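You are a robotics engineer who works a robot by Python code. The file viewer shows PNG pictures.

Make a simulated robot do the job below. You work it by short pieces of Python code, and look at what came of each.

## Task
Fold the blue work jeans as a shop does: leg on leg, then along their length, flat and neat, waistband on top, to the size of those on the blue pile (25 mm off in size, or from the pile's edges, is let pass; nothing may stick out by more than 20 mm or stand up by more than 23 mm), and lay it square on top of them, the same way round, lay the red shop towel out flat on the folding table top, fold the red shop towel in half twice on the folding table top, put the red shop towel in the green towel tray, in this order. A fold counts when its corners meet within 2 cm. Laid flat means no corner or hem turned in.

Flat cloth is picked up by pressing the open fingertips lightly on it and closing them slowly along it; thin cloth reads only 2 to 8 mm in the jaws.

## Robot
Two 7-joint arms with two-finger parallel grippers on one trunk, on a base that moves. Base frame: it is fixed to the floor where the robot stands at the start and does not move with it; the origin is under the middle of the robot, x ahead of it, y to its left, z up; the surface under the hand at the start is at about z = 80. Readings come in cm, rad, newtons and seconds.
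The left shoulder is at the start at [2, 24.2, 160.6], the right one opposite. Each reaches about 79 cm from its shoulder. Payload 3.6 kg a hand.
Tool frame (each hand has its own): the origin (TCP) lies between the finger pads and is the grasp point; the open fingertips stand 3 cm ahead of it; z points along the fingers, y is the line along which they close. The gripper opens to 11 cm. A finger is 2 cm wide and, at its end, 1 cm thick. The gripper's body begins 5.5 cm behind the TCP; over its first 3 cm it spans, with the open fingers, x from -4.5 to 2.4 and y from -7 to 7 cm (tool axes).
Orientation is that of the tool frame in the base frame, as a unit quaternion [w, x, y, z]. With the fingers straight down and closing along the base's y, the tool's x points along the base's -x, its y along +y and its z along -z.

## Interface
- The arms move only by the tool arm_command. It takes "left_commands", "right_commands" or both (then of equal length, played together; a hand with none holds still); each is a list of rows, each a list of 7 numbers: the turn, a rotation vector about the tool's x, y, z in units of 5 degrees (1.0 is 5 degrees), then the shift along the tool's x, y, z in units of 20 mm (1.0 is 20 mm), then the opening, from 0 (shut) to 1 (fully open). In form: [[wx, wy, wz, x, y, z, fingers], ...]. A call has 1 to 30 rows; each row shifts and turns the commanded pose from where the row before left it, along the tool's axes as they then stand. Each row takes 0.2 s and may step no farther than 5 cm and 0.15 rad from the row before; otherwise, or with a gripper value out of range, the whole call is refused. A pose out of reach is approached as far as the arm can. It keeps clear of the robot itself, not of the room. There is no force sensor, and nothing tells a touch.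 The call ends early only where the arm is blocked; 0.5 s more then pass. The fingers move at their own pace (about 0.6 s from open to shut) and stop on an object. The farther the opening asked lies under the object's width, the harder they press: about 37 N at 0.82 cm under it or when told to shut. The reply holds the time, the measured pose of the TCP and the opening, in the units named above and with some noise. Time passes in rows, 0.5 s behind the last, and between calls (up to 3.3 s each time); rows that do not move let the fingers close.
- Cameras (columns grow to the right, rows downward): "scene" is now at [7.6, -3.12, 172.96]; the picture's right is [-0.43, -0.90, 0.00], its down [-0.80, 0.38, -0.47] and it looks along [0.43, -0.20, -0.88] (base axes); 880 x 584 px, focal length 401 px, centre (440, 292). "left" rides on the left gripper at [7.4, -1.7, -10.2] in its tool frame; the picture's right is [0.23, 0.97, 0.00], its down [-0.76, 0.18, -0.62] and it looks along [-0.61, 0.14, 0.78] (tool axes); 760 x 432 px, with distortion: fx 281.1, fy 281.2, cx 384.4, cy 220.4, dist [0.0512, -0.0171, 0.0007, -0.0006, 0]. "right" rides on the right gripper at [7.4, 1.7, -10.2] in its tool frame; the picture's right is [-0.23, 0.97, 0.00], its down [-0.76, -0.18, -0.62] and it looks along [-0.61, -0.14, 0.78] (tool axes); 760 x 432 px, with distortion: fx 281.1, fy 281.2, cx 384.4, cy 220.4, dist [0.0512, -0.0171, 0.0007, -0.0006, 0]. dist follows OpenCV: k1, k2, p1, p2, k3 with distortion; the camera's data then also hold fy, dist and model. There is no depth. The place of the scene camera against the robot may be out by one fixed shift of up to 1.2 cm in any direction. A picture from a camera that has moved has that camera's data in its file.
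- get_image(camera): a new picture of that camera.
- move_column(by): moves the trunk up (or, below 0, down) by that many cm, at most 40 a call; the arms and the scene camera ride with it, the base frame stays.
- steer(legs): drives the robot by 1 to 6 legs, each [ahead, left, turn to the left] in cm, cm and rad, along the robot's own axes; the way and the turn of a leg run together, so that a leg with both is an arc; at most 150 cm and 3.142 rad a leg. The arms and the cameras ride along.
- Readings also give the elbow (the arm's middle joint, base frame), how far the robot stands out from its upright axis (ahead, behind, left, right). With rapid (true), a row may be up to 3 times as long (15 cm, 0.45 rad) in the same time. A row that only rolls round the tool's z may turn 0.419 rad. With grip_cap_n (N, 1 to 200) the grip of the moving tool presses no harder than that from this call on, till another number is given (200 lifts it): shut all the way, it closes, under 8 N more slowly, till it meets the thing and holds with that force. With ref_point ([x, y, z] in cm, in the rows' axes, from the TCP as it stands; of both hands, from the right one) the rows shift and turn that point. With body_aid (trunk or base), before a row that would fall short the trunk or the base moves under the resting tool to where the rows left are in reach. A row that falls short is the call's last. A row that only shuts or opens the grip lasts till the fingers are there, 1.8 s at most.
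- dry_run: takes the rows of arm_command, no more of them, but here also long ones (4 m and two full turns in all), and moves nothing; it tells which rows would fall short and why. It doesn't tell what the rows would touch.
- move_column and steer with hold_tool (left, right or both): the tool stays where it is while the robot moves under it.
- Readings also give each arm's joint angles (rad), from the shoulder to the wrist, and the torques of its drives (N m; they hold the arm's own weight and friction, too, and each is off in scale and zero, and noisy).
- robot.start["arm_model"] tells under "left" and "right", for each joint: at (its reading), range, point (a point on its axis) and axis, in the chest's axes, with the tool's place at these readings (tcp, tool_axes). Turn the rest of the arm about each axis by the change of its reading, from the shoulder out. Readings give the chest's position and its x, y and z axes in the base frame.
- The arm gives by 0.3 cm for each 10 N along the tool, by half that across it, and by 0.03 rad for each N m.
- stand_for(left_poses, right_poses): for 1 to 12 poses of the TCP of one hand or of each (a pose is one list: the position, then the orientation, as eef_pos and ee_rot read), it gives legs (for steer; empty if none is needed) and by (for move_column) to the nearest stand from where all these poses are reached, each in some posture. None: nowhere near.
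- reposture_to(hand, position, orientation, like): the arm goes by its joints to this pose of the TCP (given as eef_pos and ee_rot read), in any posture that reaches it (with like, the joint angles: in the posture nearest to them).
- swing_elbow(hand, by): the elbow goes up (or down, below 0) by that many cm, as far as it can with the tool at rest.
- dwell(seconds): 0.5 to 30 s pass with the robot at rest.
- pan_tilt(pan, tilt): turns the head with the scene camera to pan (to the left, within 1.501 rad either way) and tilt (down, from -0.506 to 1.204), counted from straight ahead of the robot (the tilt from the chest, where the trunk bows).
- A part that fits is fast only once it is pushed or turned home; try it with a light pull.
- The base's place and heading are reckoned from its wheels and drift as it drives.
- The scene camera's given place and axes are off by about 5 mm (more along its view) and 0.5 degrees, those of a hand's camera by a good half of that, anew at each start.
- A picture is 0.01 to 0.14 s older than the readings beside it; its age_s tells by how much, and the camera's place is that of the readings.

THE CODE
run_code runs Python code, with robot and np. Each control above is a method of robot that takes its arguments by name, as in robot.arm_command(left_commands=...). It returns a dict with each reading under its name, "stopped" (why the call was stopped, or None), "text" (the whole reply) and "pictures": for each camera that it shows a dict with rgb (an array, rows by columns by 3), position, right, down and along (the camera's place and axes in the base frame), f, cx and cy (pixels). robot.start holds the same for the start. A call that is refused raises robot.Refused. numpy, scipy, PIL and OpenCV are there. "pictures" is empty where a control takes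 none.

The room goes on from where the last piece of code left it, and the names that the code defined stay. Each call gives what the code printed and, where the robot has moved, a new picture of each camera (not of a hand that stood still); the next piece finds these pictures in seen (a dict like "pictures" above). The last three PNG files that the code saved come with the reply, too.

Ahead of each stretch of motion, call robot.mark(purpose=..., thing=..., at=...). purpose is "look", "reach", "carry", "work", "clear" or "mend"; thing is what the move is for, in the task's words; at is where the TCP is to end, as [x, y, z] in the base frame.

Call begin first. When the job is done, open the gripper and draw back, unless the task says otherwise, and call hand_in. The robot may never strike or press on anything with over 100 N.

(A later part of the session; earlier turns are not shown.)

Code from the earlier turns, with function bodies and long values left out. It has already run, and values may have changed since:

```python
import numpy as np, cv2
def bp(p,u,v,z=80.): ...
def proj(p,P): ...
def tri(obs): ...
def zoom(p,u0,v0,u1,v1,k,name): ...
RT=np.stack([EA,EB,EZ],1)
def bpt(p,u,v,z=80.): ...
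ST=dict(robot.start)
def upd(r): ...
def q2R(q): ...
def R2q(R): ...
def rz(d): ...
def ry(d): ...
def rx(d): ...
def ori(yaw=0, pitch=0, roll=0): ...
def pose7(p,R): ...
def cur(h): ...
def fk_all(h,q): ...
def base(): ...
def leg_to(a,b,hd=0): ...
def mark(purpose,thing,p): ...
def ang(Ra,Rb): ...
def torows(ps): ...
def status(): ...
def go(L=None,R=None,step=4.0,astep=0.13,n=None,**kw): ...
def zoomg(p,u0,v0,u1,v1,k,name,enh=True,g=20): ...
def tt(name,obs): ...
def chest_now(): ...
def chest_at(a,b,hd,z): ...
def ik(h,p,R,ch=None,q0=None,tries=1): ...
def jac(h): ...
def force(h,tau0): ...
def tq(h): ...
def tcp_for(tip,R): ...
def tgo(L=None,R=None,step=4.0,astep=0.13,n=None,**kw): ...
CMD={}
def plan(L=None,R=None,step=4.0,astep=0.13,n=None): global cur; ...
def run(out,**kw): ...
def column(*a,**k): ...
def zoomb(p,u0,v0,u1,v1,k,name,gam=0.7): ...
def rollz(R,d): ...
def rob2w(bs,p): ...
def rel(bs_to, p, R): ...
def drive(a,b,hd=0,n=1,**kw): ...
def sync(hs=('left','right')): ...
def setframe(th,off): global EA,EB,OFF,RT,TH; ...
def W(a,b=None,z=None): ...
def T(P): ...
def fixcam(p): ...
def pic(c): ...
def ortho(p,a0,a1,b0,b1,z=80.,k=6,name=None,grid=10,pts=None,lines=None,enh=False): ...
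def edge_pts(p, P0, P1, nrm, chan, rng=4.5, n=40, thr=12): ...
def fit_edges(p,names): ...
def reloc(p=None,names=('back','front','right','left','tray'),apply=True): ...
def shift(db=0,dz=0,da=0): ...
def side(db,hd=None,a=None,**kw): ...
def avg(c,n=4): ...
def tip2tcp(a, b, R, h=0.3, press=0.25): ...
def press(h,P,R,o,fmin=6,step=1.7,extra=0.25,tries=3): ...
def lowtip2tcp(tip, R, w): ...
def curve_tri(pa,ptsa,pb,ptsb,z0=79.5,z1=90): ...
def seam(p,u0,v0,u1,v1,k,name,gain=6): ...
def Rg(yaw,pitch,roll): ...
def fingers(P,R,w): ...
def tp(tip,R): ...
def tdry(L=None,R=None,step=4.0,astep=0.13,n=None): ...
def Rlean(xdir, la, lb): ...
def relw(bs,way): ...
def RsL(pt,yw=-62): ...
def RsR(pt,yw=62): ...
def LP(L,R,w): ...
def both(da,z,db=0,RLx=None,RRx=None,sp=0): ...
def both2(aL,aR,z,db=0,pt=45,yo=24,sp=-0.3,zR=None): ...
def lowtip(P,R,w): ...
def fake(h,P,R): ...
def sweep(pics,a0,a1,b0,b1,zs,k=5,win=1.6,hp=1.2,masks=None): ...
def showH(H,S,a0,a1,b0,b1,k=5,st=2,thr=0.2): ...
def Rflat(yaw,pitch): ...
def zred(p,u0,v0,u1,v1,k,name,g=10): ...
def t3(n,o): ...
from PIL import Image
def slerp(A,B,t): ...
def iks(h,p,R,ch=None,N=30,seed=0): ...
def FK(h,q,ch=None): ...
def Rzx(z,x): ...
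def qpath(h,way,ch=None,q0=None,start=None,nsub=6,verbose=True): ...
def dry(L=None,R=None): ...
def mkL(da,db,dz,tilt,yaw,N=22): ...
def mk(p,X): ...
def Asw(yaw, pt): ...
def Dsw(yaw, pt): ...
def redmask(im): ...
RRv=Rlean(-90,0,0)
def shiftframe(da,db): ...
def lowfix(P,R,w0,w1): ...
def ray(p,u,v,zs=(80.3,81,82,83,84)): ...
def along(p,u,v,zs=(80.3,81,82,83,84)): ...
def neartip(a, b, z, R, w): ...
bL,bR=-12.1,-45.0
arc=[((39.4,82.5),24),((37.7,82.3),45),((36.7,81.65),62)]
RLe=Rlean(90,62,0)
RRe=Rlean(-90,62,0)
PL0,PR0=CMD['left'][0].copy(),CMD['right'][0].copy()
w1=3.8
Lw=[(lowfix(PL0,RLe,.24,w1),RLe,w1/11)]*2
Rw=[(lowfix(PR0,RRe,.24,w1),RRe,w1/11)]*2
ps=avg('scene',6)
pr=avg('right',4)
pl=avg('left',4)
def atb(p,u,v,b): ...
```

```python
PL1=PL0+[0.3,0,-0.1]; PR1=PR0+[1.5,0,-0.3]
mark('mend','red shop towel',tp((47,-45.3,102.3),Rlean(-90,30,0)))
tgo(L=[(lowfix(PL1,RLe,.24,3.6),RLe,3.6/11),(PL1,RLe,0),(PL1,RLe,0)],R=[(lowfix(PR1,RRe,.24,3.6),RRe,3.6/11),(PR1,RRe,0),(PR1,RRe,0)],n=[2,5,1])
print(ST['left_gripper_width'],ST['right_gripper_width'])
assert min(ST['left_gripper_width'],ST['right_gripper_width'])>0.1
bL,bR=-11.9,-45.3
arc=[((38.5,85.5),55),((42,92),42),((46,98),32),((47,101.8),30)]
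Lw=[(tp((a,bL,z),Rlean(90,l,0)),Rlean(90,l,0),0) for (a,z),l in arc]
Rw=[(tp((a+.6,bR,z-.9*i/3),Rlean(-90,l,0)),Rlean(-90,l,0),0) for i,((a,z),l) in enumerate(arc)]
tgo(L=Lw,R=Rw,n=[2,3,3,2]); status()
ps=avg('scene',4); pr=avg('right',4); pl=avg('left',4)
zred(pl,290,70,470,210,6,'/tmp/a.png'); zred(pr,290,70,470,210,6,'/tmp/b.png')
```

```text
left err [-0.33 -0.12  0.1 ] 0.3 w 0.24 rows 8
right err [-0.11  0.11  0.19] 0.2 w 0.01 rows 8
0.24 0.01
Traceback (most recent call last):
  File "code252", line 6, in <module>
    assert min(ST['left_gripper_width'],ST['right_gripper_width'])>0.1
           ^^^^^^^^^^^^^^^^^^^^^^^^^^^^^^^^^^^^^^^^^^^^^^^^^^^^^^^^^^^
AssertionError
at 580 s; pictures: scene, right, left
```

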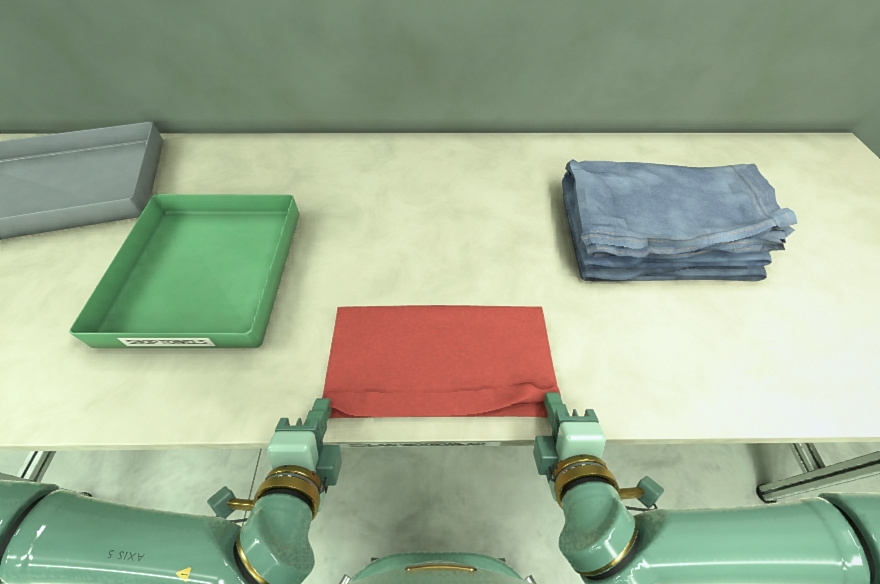

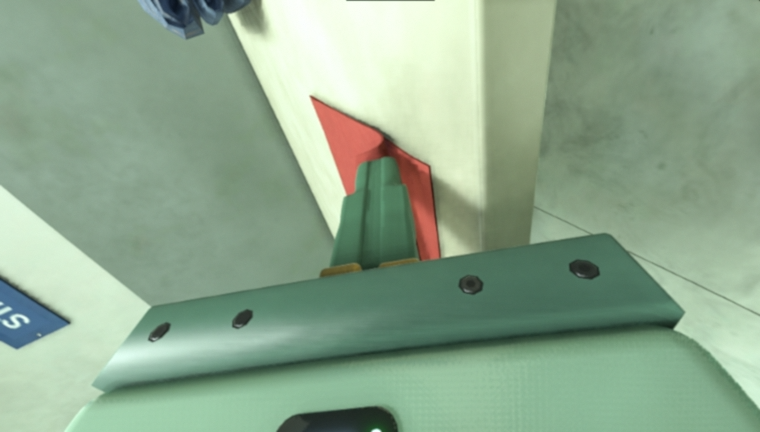

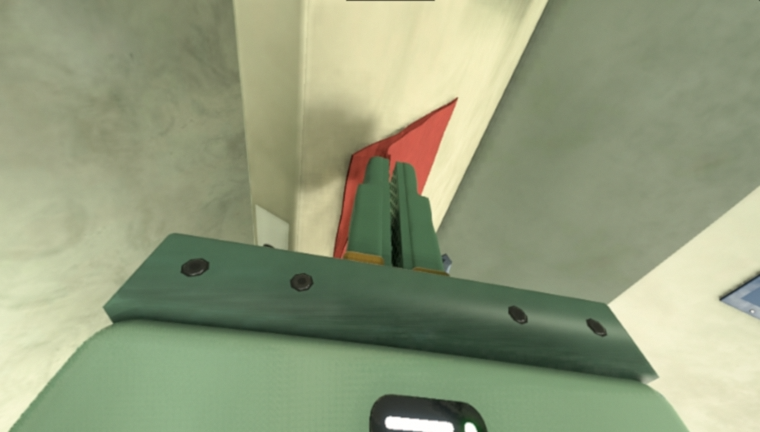

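```python
ps=avg('scene',10); pr=avg('right',6); pl=avg('left',6)
zred(ps,470,355,575,425,10,'/tmp/a.png'); zred(pr,330,110,440,200,10,'/tmp/b.png'); zred(pl,340,110,450,200,10,'/tmp/c.png')
```

```text
at 580 s; pictures: a.png, b.png, c.png
```

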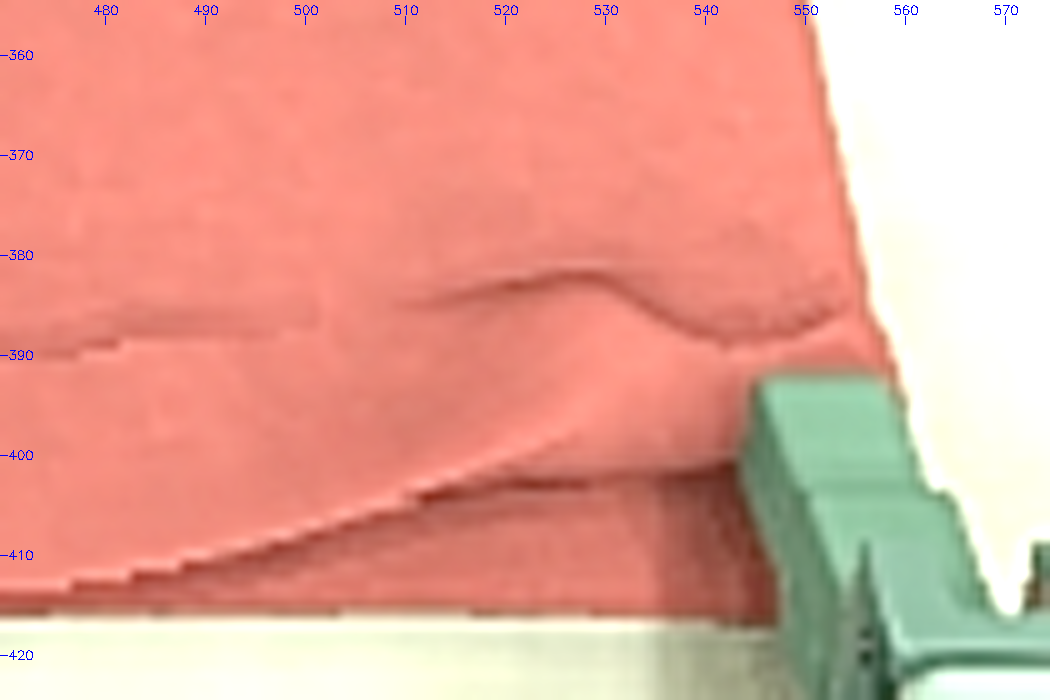

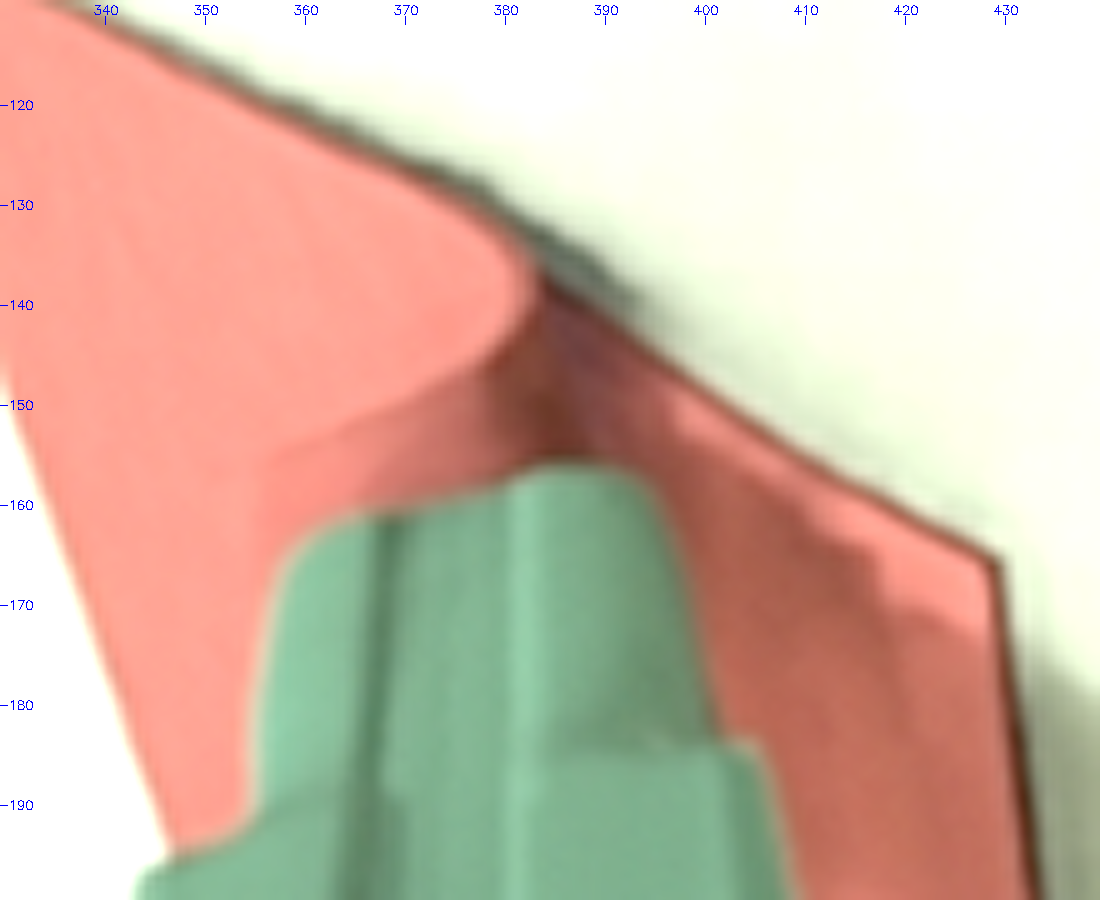

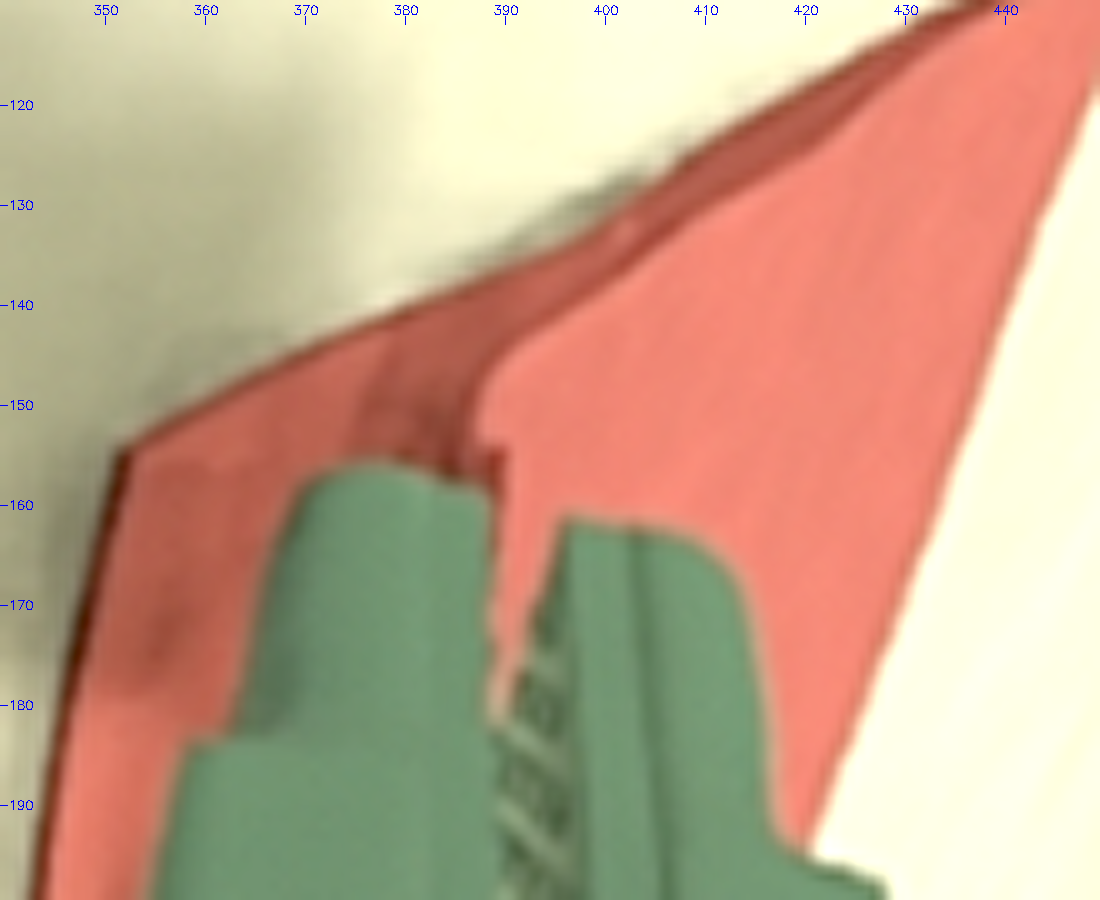

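```python
tt('top',[(ps,555.5,385.5),(pr,355,155)]); print(along(pr,355,155,zs=(81,82,82.5,83,83.5,84)))
print(along(pr,383,137,zs=(80.4,81,81.5,82))); print(along(pr,378,146,zs=(80.4,81,81.5,82)))
def enh(p,u0,v0,u1,v1,k,name,g=10,lo=None,hi=None):
    f=p['rgb'].astype(np.float32)[v0:v1,u0:u1]; r=f[...,0]; m=(f[...,0]-f[...,1])>25
    lo=lo or np.percentile(r[m],1); hi=hi or np.percentile(r[m],99.5)
    y=np.clip((r-lo)/(hi-lo),0,1)**1.6*255; im=np.where(m[...,None],np.stack([y,y,y],-1),f*[.5,.8,.5])
    im=np.clip(cv2.resize(im.astype(np.float32),None,fx=k,fy=k,interpolation=cv2.INTER_CUBIC),0,255).astype(np.uint8)
    for u in range((u0//g+1)*g,u1,g): cv2.putText(im,str(u),(int((u-u0+.5)*k)-12,14),0,0.42,(255,0,0),1)
    for v in range((v0//g+1)*g,v1,g): cv2.putText(im,str(v),(8,int((v-v0+.5)*k)+4),0,0.42,(255,0,0),1)
    Image.fromarray(im).save(name)
ps=avg('scene',20); pr=avg('right',16)
enh(ps,440,360,575,425,8,'/tmp/a.png'); enh(pr,320,110,440,210,9,'/tmp/b.png'); enh(ps,305,360,440,425,8,'/tmp/c.png')
```

```text
top [ 39.3 -46.3  82.2] [(1.4, -1.0), (3.7, 3.2)]
[([44.0, -44.4, 81.0], [538.0, 360.0]), ([40.4, -46.0, 82.0], [554.0, 378.0]), ([38.6, -46.8, 82.5], [562.0, 388.0]), ([36.8, -47.6, 83.0], [570.0, 399.0]), ([35.0, -48.5, 83.5], [580.0, 410.0]), ([33.2, -49.3, 84.0], [590.0, 421.0])]
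[([39.6, -46.7, 80.4], [557.0, 387.0]), ([38.1, -47.3, 81.0], [563.0, 395.0]), ([36.9, -47.9, 81.5], [570.0, 402.0]), ([35.7, -48.4, 82.0], [576.0, 409.0])]
[([40.7, -45.9, 80.4], [550.0, 381.0]), ([39.1, -46.6, 81.0], [557.0, 389.0]), ([37.8, -47.2, 81.5], [564.0, 396.0]), ([36.5, -47.8, 82.0], [570.0, 403.0])]
at 580 s; pictures: a.png, b.png, c.png
```

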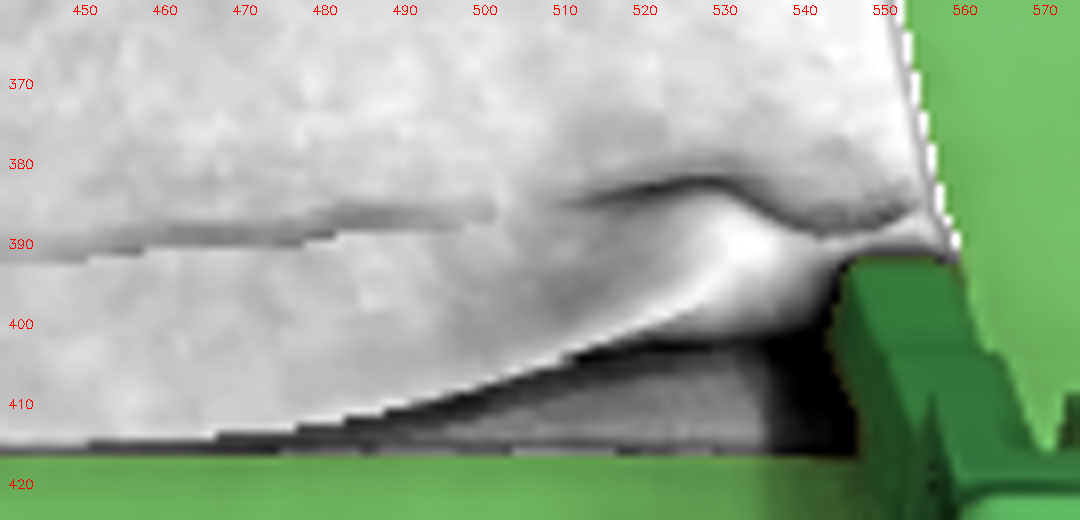

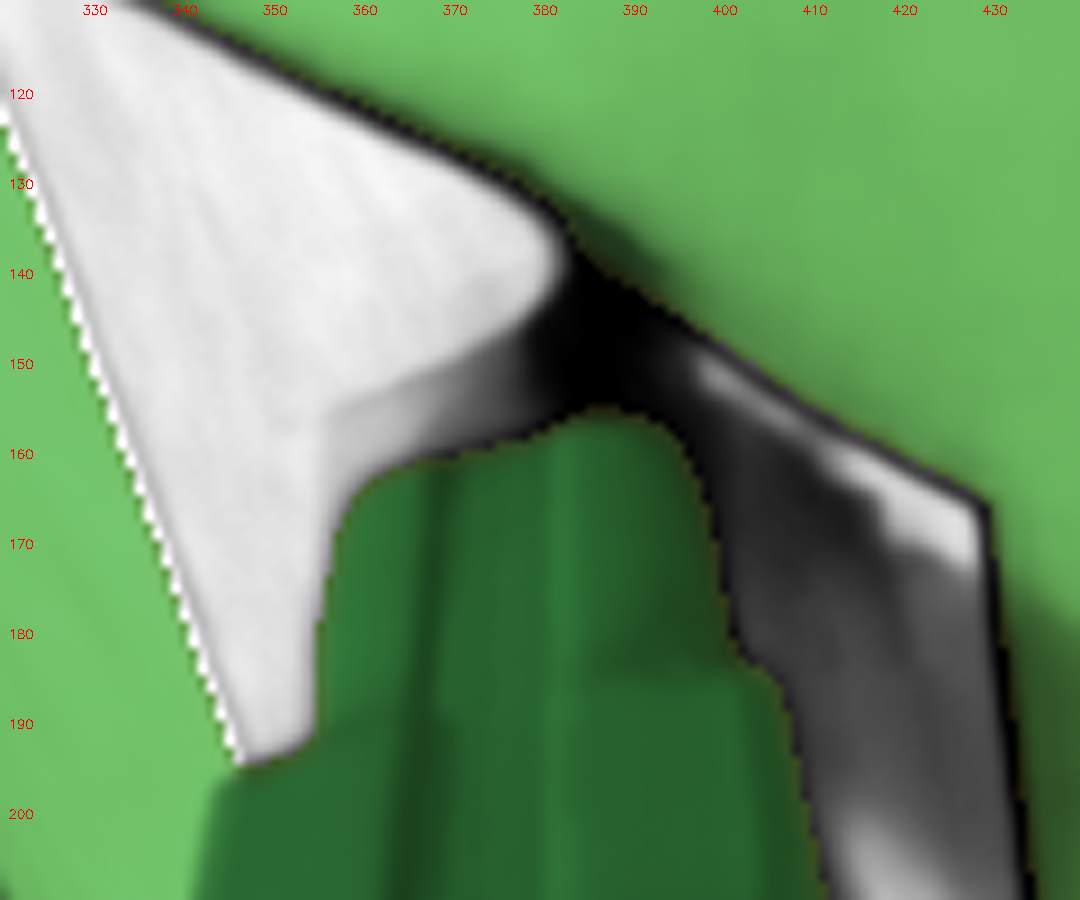

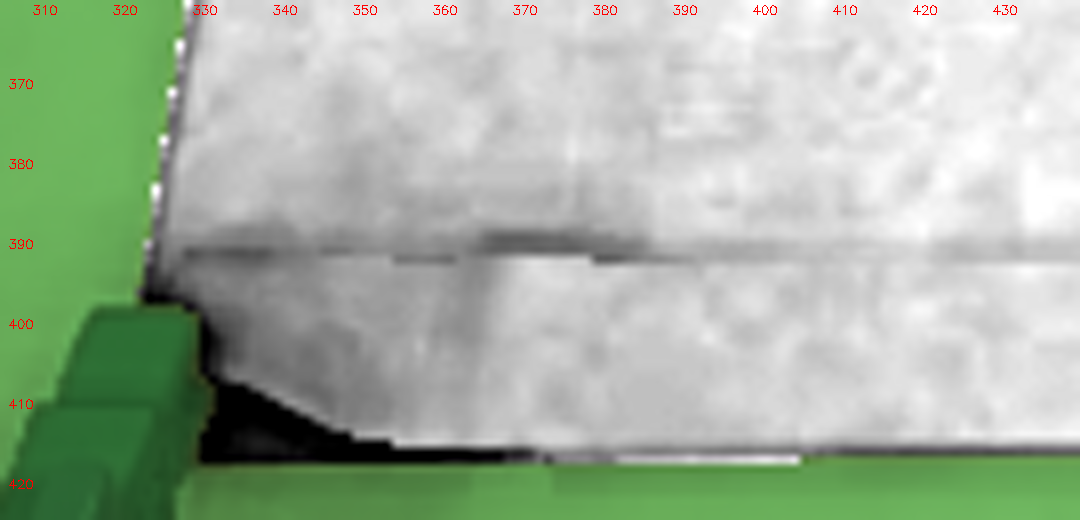

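```python
RR2=Rlean(-90,12,0)
Rw=[(PR1+[-1.2,0,1.5],Rlean(-90,50,0),.2),(tp((39.8,-45.6,85.0),RR2),RR2,5/11)]
mark('mend','red shop towel',Rw[-1][0])
tgo(R=Rw,n=[2,6]); status()
ps=avg('scene',12); pr=avg('right',10)
enh(ps,440,360,575,425,8,'/tmp/a.png'); enh(pr,330,95,470,235,7,'/tmp/b.png'); zred(pr,330,95,470,235,7,'/tmp/c.png')
```

```text
right err [-0.14  0.09  0.37] 0.2 w 4.97 rows 8
left [ 34.  -12.   83.1] z [ 0.88 -0.   -0.47] y [0.47 0.01 0.88] w 0.24 q [ 0.62  0.75 -1.84  2.08 -0.15 -1.83  0.9 ] elb [ 19.  14. 104.]
right [ 39.  -45.5  88.3] z [ 0.21 -0.   -0.98] y [-0.98  0.   -0.21] w 4.97 q [ 0.94  0.77 -1.4   2.13  1.31 -1.8   0.32] elb [ 26. -73. 109.]
base [  1.7 -28.8  -0.2] chest [  5.3 -28.8 125.4] t 582.5
at 582 s; pictures: scene, right, a.png, b.png, c.png
```

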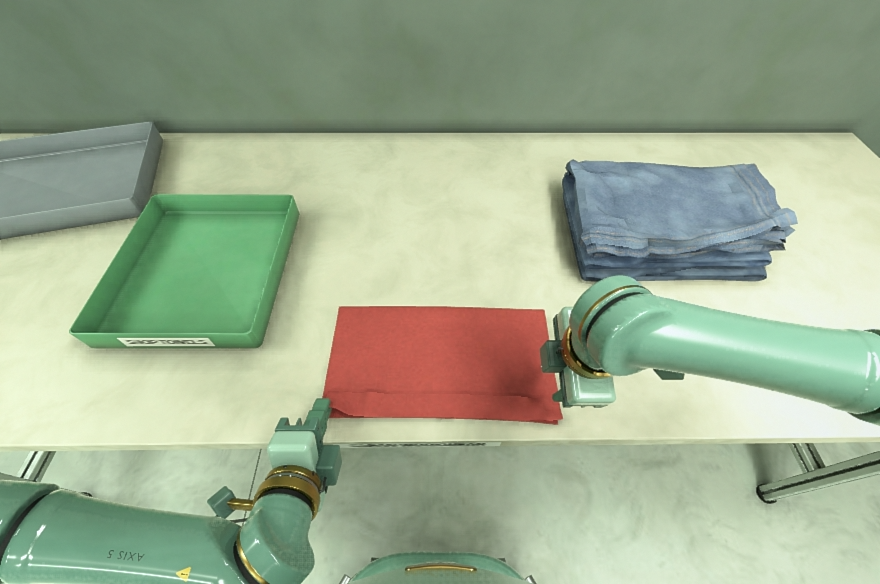

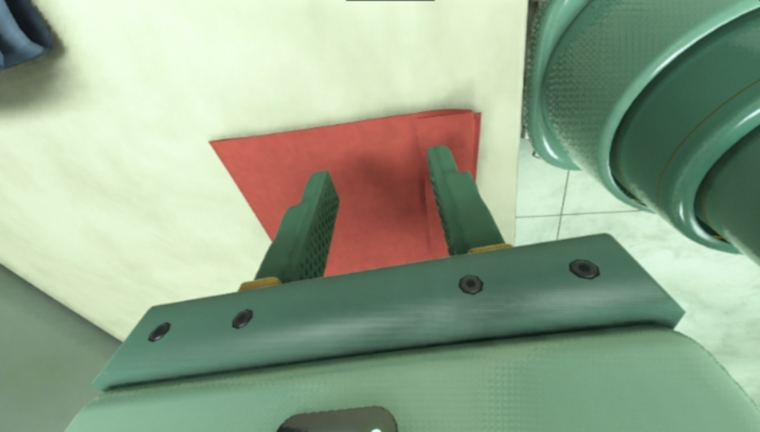

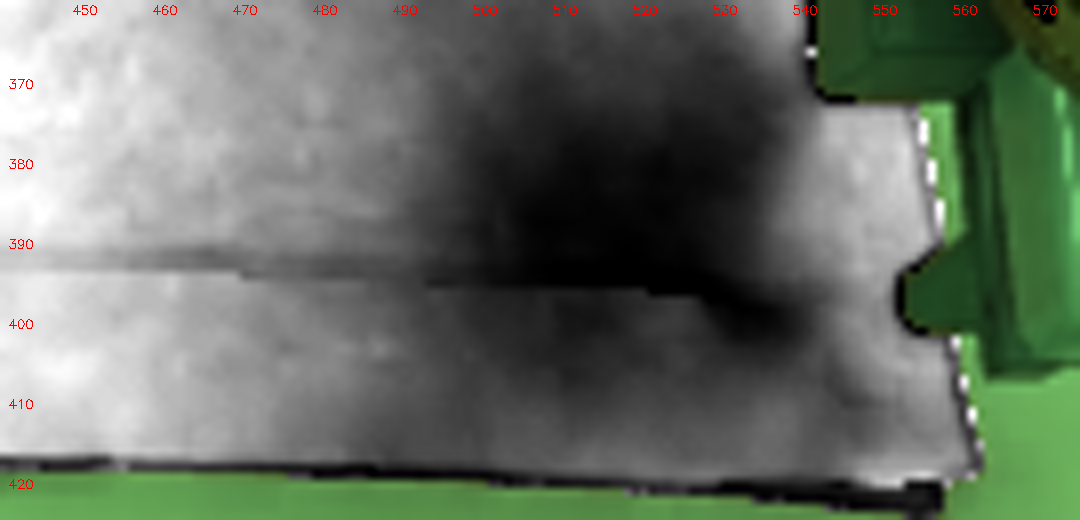

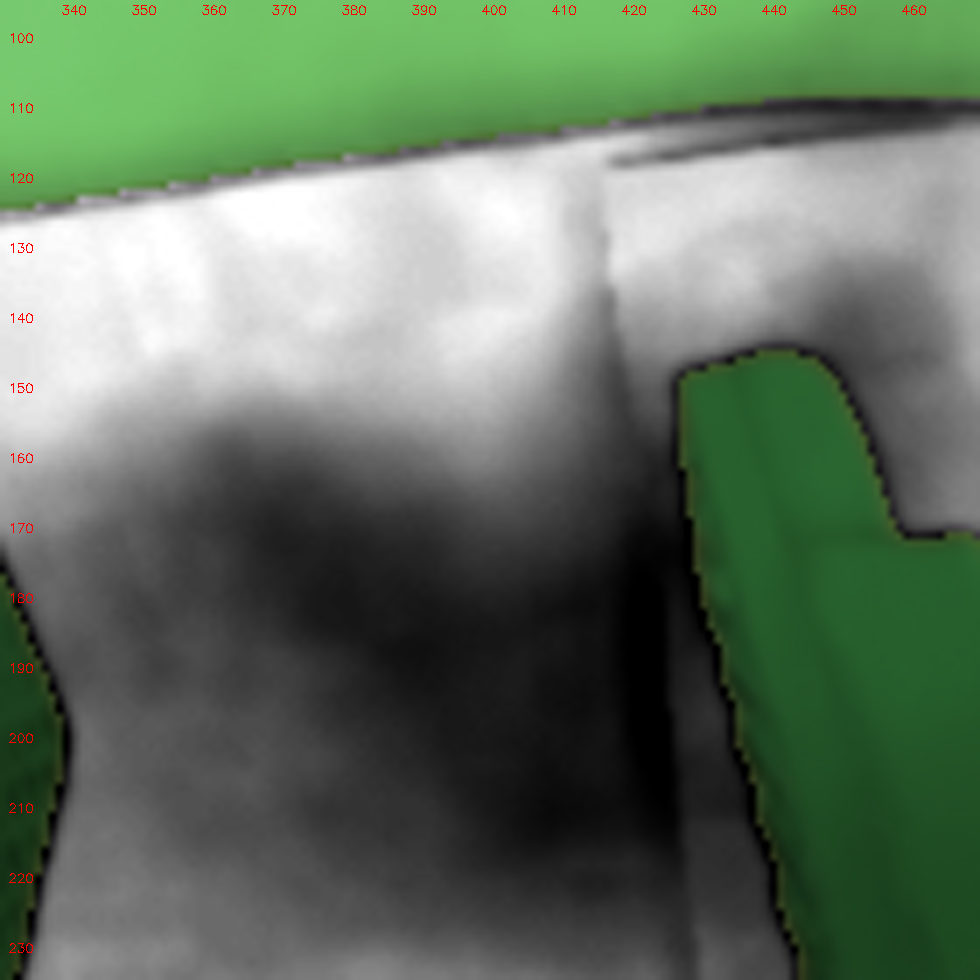

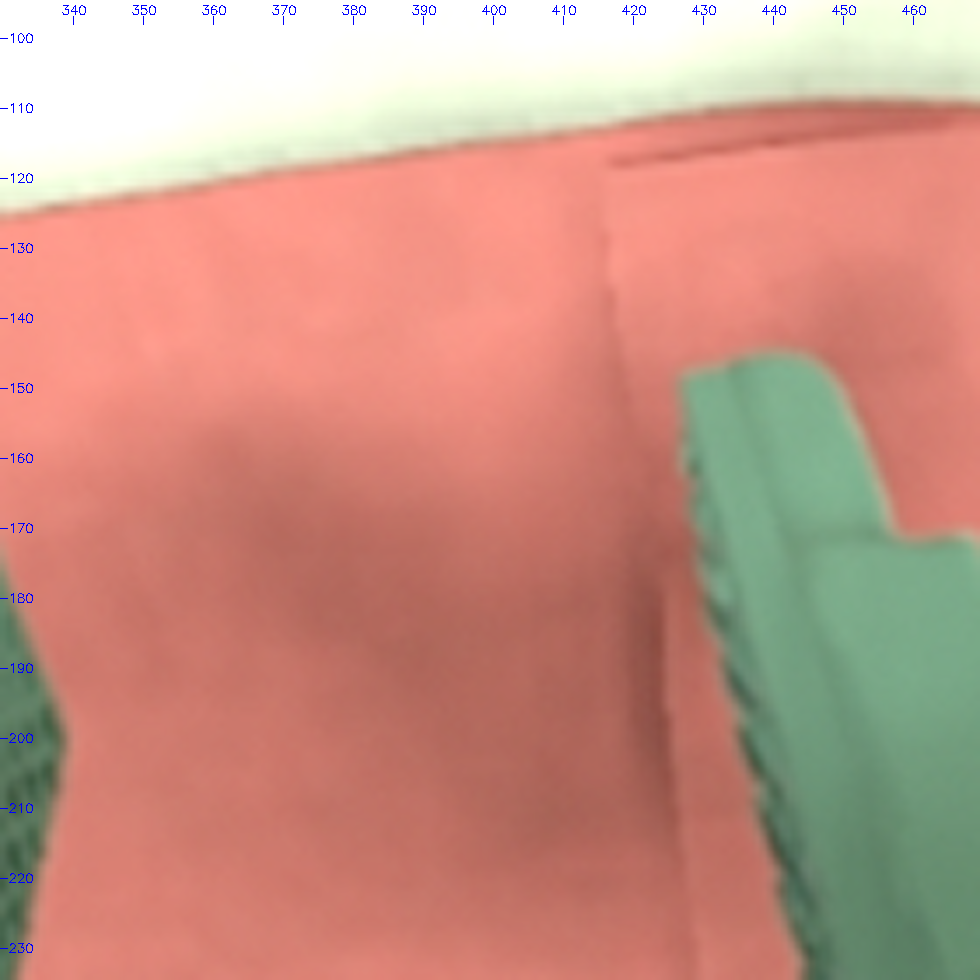

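```python
print('ridge',tt('ridge',[(ps,562,418),(pr,472,110)]),'corner',bpt(pr,416,119,80.6),'lower',bpt(pr,481,112,80.15))
PRa=np.array([44.0,-42.5,83.05])
mark('mend','red shop towel',PRa)
tgo(R=[(PRa+[-.5,-.3,2.5],RRv,.25),(PRa+[0,0,1],RRv,.25)],n=[3,1]); tr=tq('right')
tgo(R=[(PRa,RRv,.25)],n=[2]); print(force('right',tr),cur('right')[0].round(2))
```

```text
ridge [ 35.1 -46.7  80.2] [(-0.6, -1.0), (2.5, -1.8)]
ridge [ 35.08795711 -46.67048922  80.24682228] corner [ 38.5 -46.7  80.6] lower [ 34.7 -46.4  80.2]
right err [-0.1   0.12  0.22] 0.4 w 2.79 rows 4
right err [-0.03  0.04  0.17] 0.4 w 2.79 rows 2
[-0.9 -1.1  0.7] [ 43.97 -42.46  83.22]
at 585 s; pictures: scene, right
```

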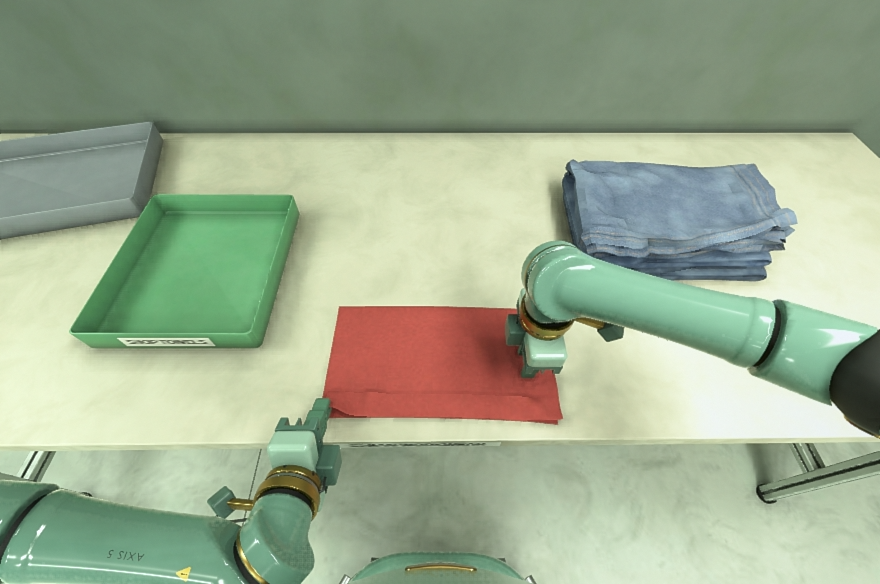

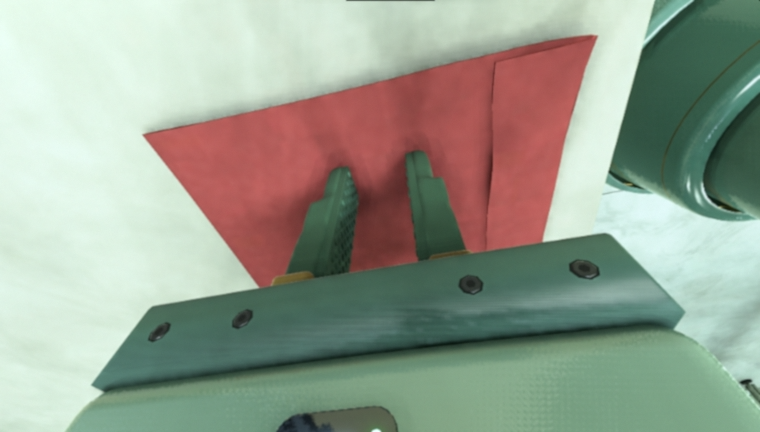

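```python
PRa=PRa+[0,0,-0.33]
tgo(R=[(PRa,RRv,.25)],n=[1]); print(force('right',tr),cur('right')[0].round(2))
mark('mend','red shop towel',PRa+[-8.2,0,0])
b_=base(); drive(b_[0]-8.2,b_[1],b_[2]); status(); print(force('right',tr))
ps=avg('scene',8); pr=avg('right',6); pl=avg('left',4)
zred(ps,300,270,590,440,4,'/tmp/a.png'); zred(pr,400,0,640,200,4,'/tmp/b.png',g=20)
```

```text
right err [-0.03  0.16  0.51] 0.4 w 2.81 rows 1
[-2.8 -2.5  6.6] [ 43.97 -42.34  83.23]
base [ -6.4 -28.6  -0.1] None
left [ 25.8 -12.   83.1] z [ 0.88 -0.   -0.47] y [0.47 0.01 0.88] w 0.24 q [ 0.62  0.75 -1.84  2.08 -0.15 -1.83  0.9 ] elb [ 11.  15. 104.]
right [ 35.7 -42.4  83.2] z [ 0. -0. -1.] y [-1.    0.01 -0.  ] w 2.81 q [ 0.97  0.54 -1.38  1.67  1.5  -1.74  0.07] elb [ 21. -67. 107.]
base [ -6.4 -28.6  -0.1] chest [ -3.2 -29.  125.3] t 586.4
[-1.   0.4  3.2]
at 587 s; pictures: scene, right, left, a.png, b.png
```

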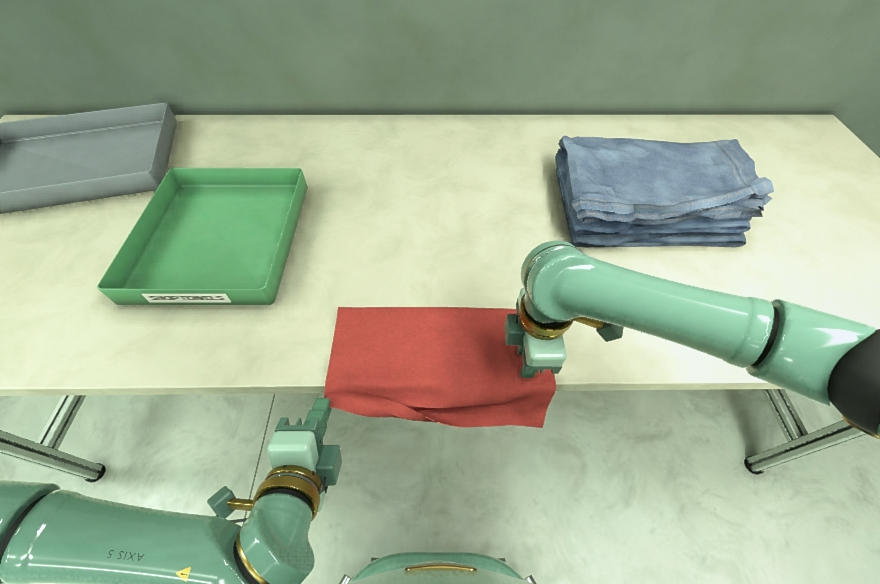

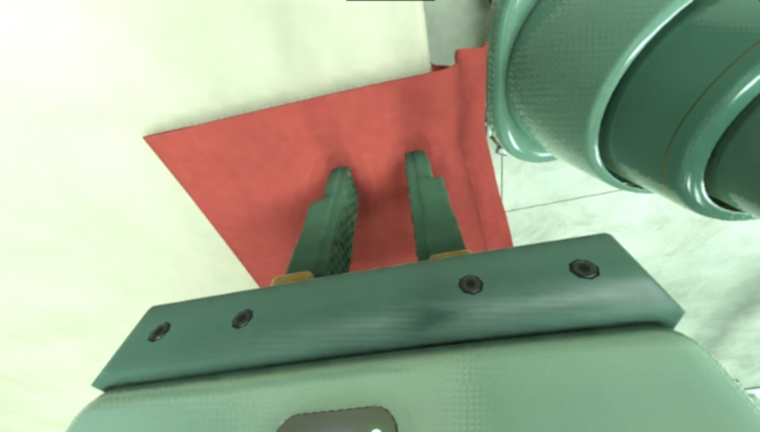

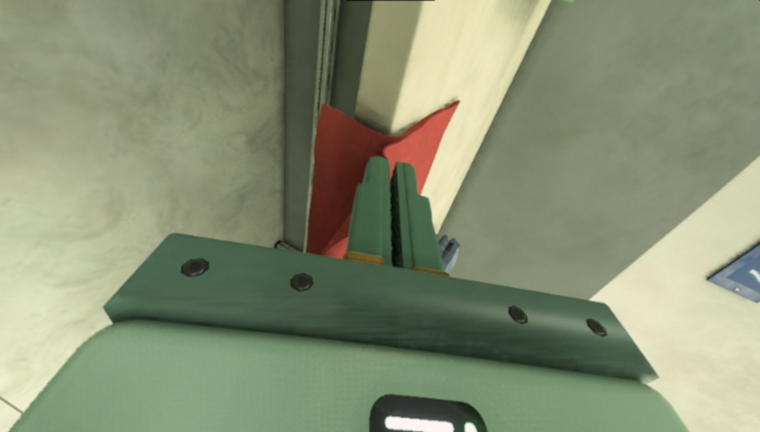

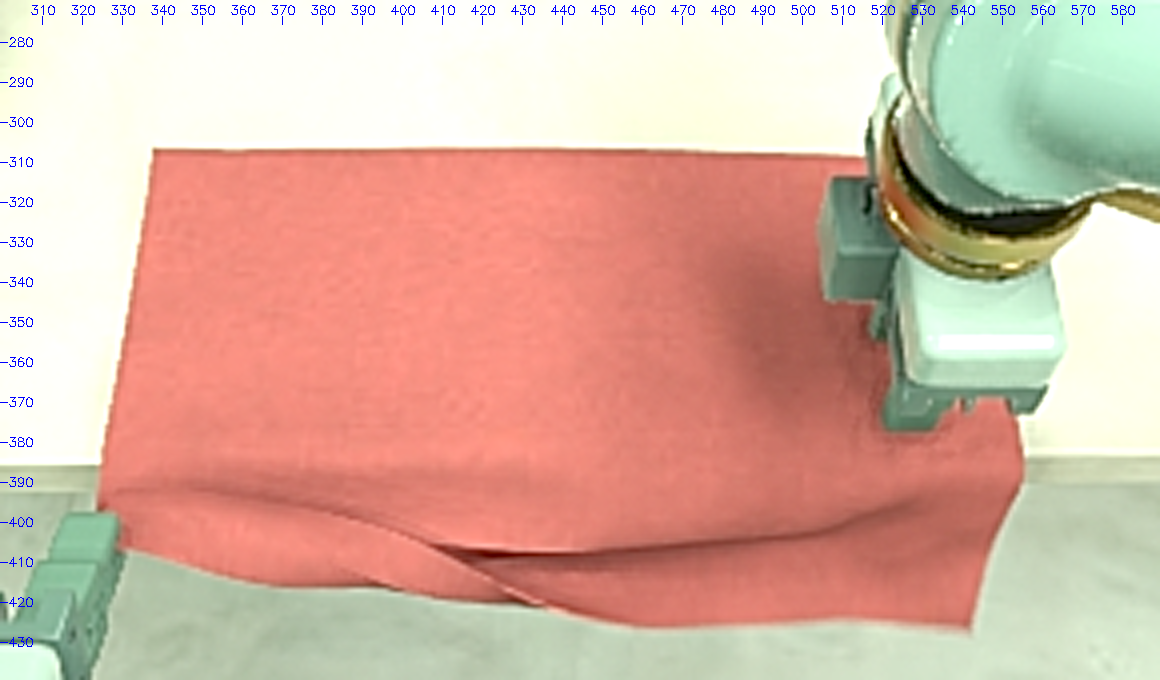

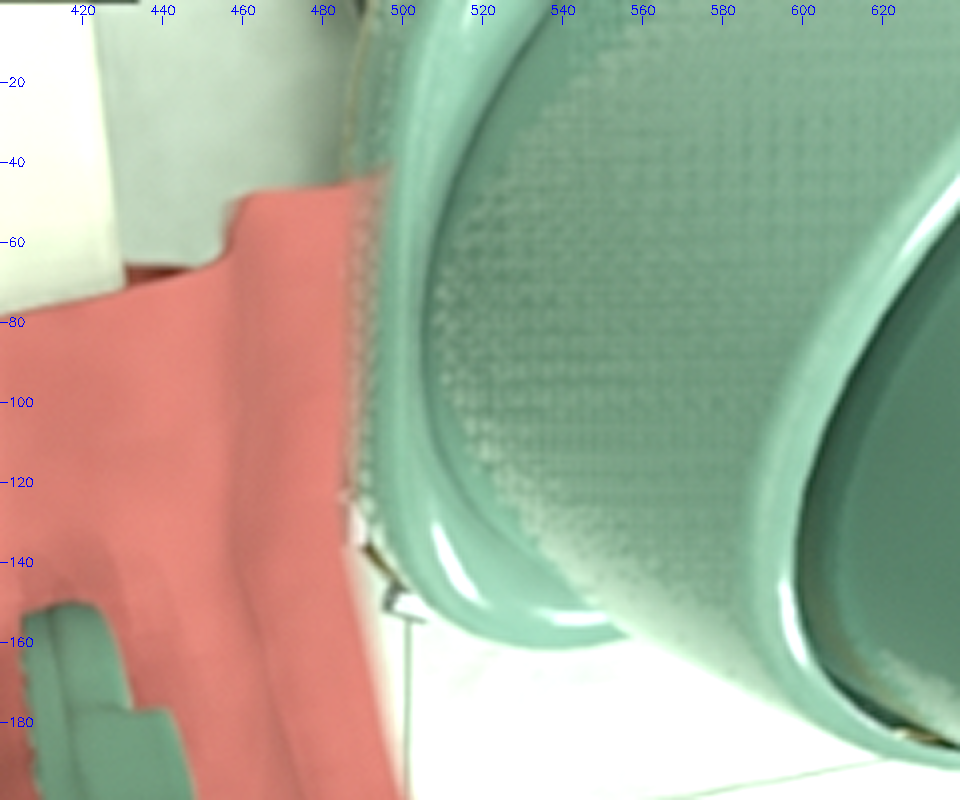

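```python
ps=avg('scene',4); pr=avg('right',4)
zred(pr,420,20,540,120,8,'/tmp/b.png')
PL0=CMD['left'][0].copy()
RL4=Rlean(90,72,-6)
Lw=[(lowfix(PL0,RLe,.24,2.6),RLe,2.6/11),(lowfix(PL0,RLe,.24,3)+[-2.5,0,-1.2],RLe,3/11),(tp((22.8,-11.9,78.6),RL4),RL4,3.5/11)]
print(tdry(L=Lw))
mark('mend','red shop towel',Lw[-1][0])
tgo(L=Lw,n=[3,3,4]); status()
ps=avg('scene',8); pr=avg('right',6); pl=avg('left',6)
zred(ps,300,350,590,450,4,'/tmp/a.png'); zred(pl,280,50,480,230,5,'/tmp/c.png'); zred(pr,420,20,540,120,8,'/tmp/b.png')
```

```text
OK
left err [-0.08 -0.04  0.03] 0.1 w 3.52 rows 10
left [ 19.9 -11.8  79.6] z [ 0.95 -0.03 -0.31] y [0.31 0.1  0.95] w 3.52 q [ 0.42  0.69 -1.9   1.87 -0.48 -1.92  1.21] elb [  7.  13. 100.]
right [ 35.7 -42.4  83.2] z [ 0. -0. -1.] y [-1.    0.01 -0.  ] w 2.81 q [ 0.97  0.54 -1.38  1.67  1.5  -1.74  0.07] elb [ 21. -67. 107.]
base [ -6.4 -28.6  -0.1] chest [ -3.2 -29.  125.4] t 590.9
at 591 s; pictures: scene, left, a.png, c.png, b.png
```

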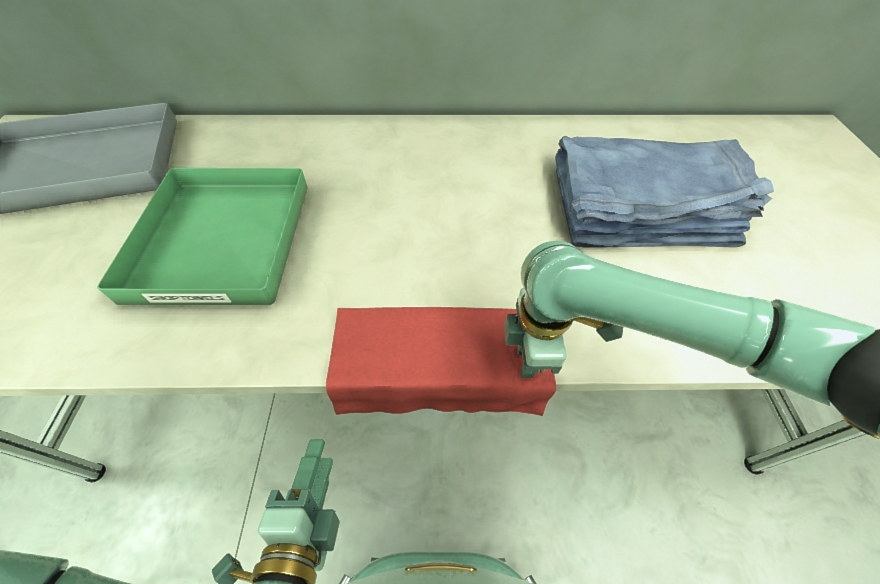

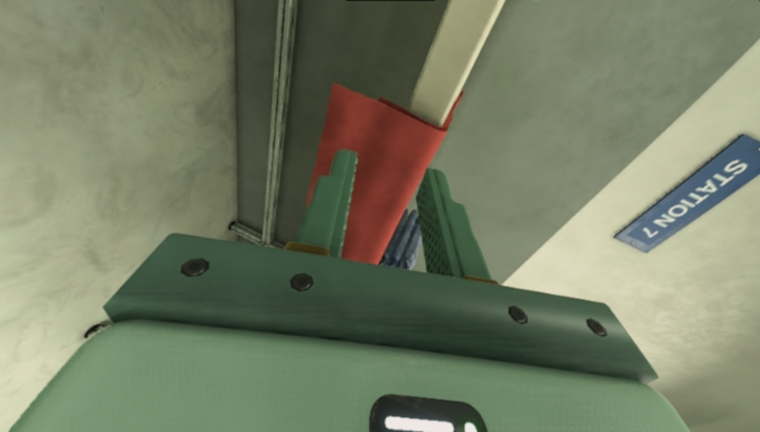

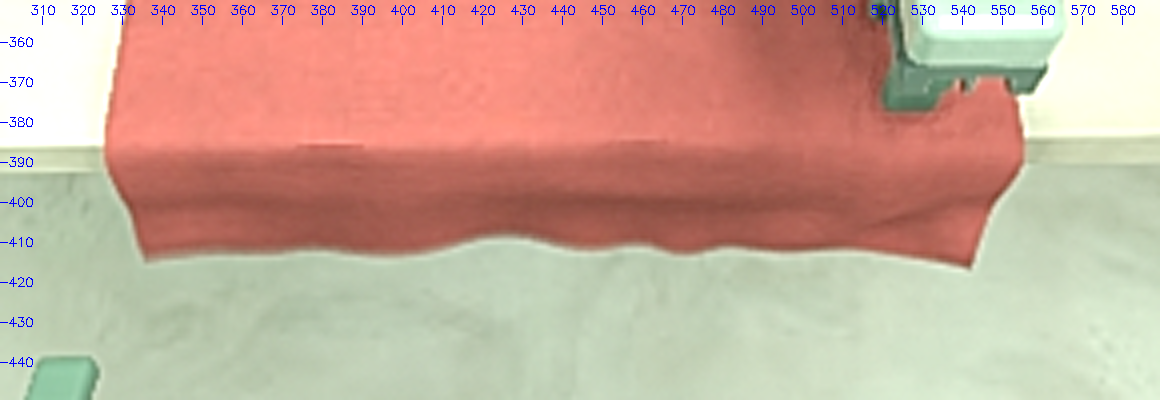

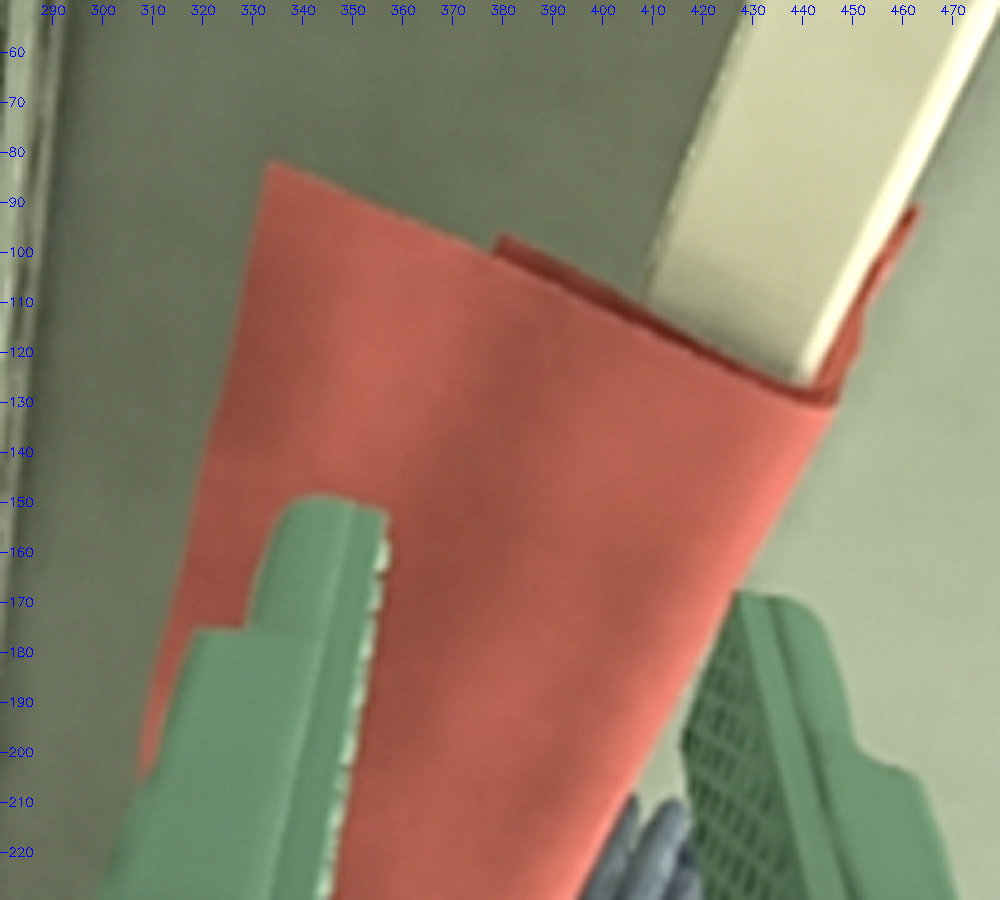

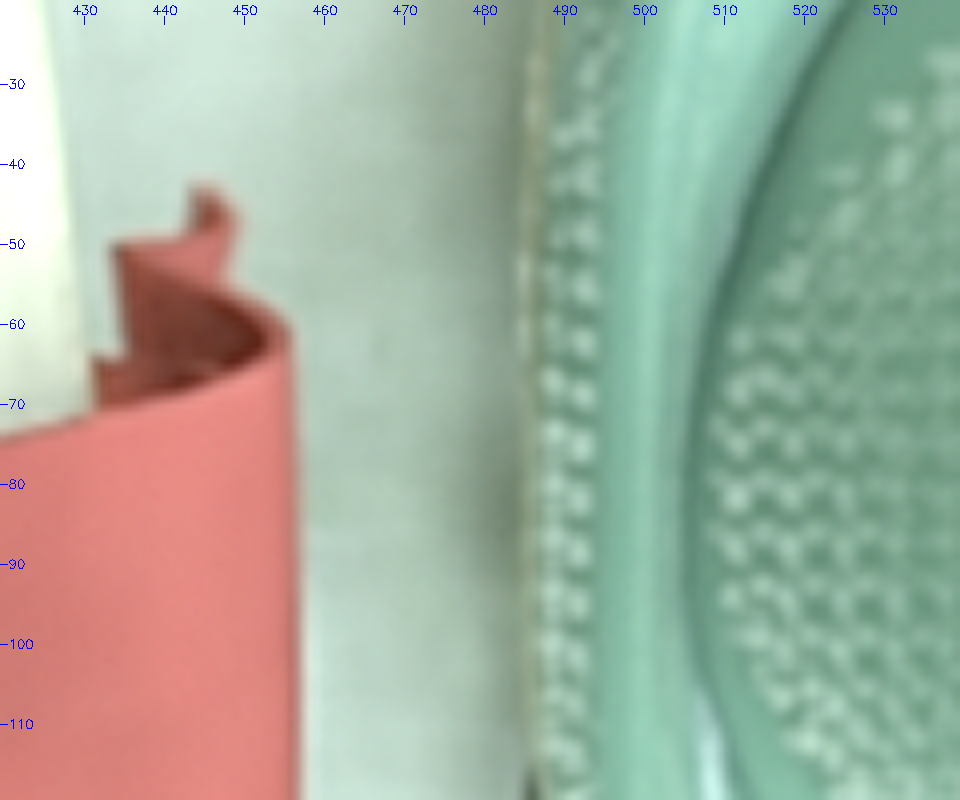

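```python
ps=avg('scene',8); pr=avg('right',6); pl=avg('left',6)
zred(ps,315,375,365,425,14,'/tmp/a.png'); zred(ps,515,375,565,425,14,'/tmp/b.png'); zred(pl,320,70,470,140,7,'/tmp/c.png')
CL=tt('CL',[(ps,335.3,415),(pl,333,82)]); CR=tt('CR',[(ps,542,417),(pr,445,43)]); tt('R hinge',[(ps,547.5,400.5),(pr,433.5,50)]); tt('R top',[(ps,555,390),(pr,455,60)])
def ata(p,u,v,a):
    d=RT.T@ray(p,u,v); o=T(p['position']); return (o+d*(a-o[0])/d[0]).round(1)
print('lower hem',atb(pl,379.5,96.5,CL[1]+.2),'underside',ata(pl,409,108,31.6),ata(pl,427,52,31.6),'top',ata(pl,443,124,31.6))
```

```text
CL [ 30.1 -11.1  71.8] [(-0.8, -0.5), (-1.5, 1.8)]
CR [ 30.4 -46.4  69.9] [(-1.0, -0.8), (1.7, -3.1)]
R hinge [ 31.7 -46.7  74. ] [(-0.6, -0.4), (1.1, -2.0)]
R top [ 31.5 -46.9  79. ] [(-0.1, -0.1), (0.2, -0.3)]
lower hem [ 31.6 -10.9  75.1] underside [ 31.6 -10.7  77.5] [31.6 -7.  77.3] top [ 31.6 -10.7  80.3]
at 592 s; pictures: a.png, b.png, c.png
```

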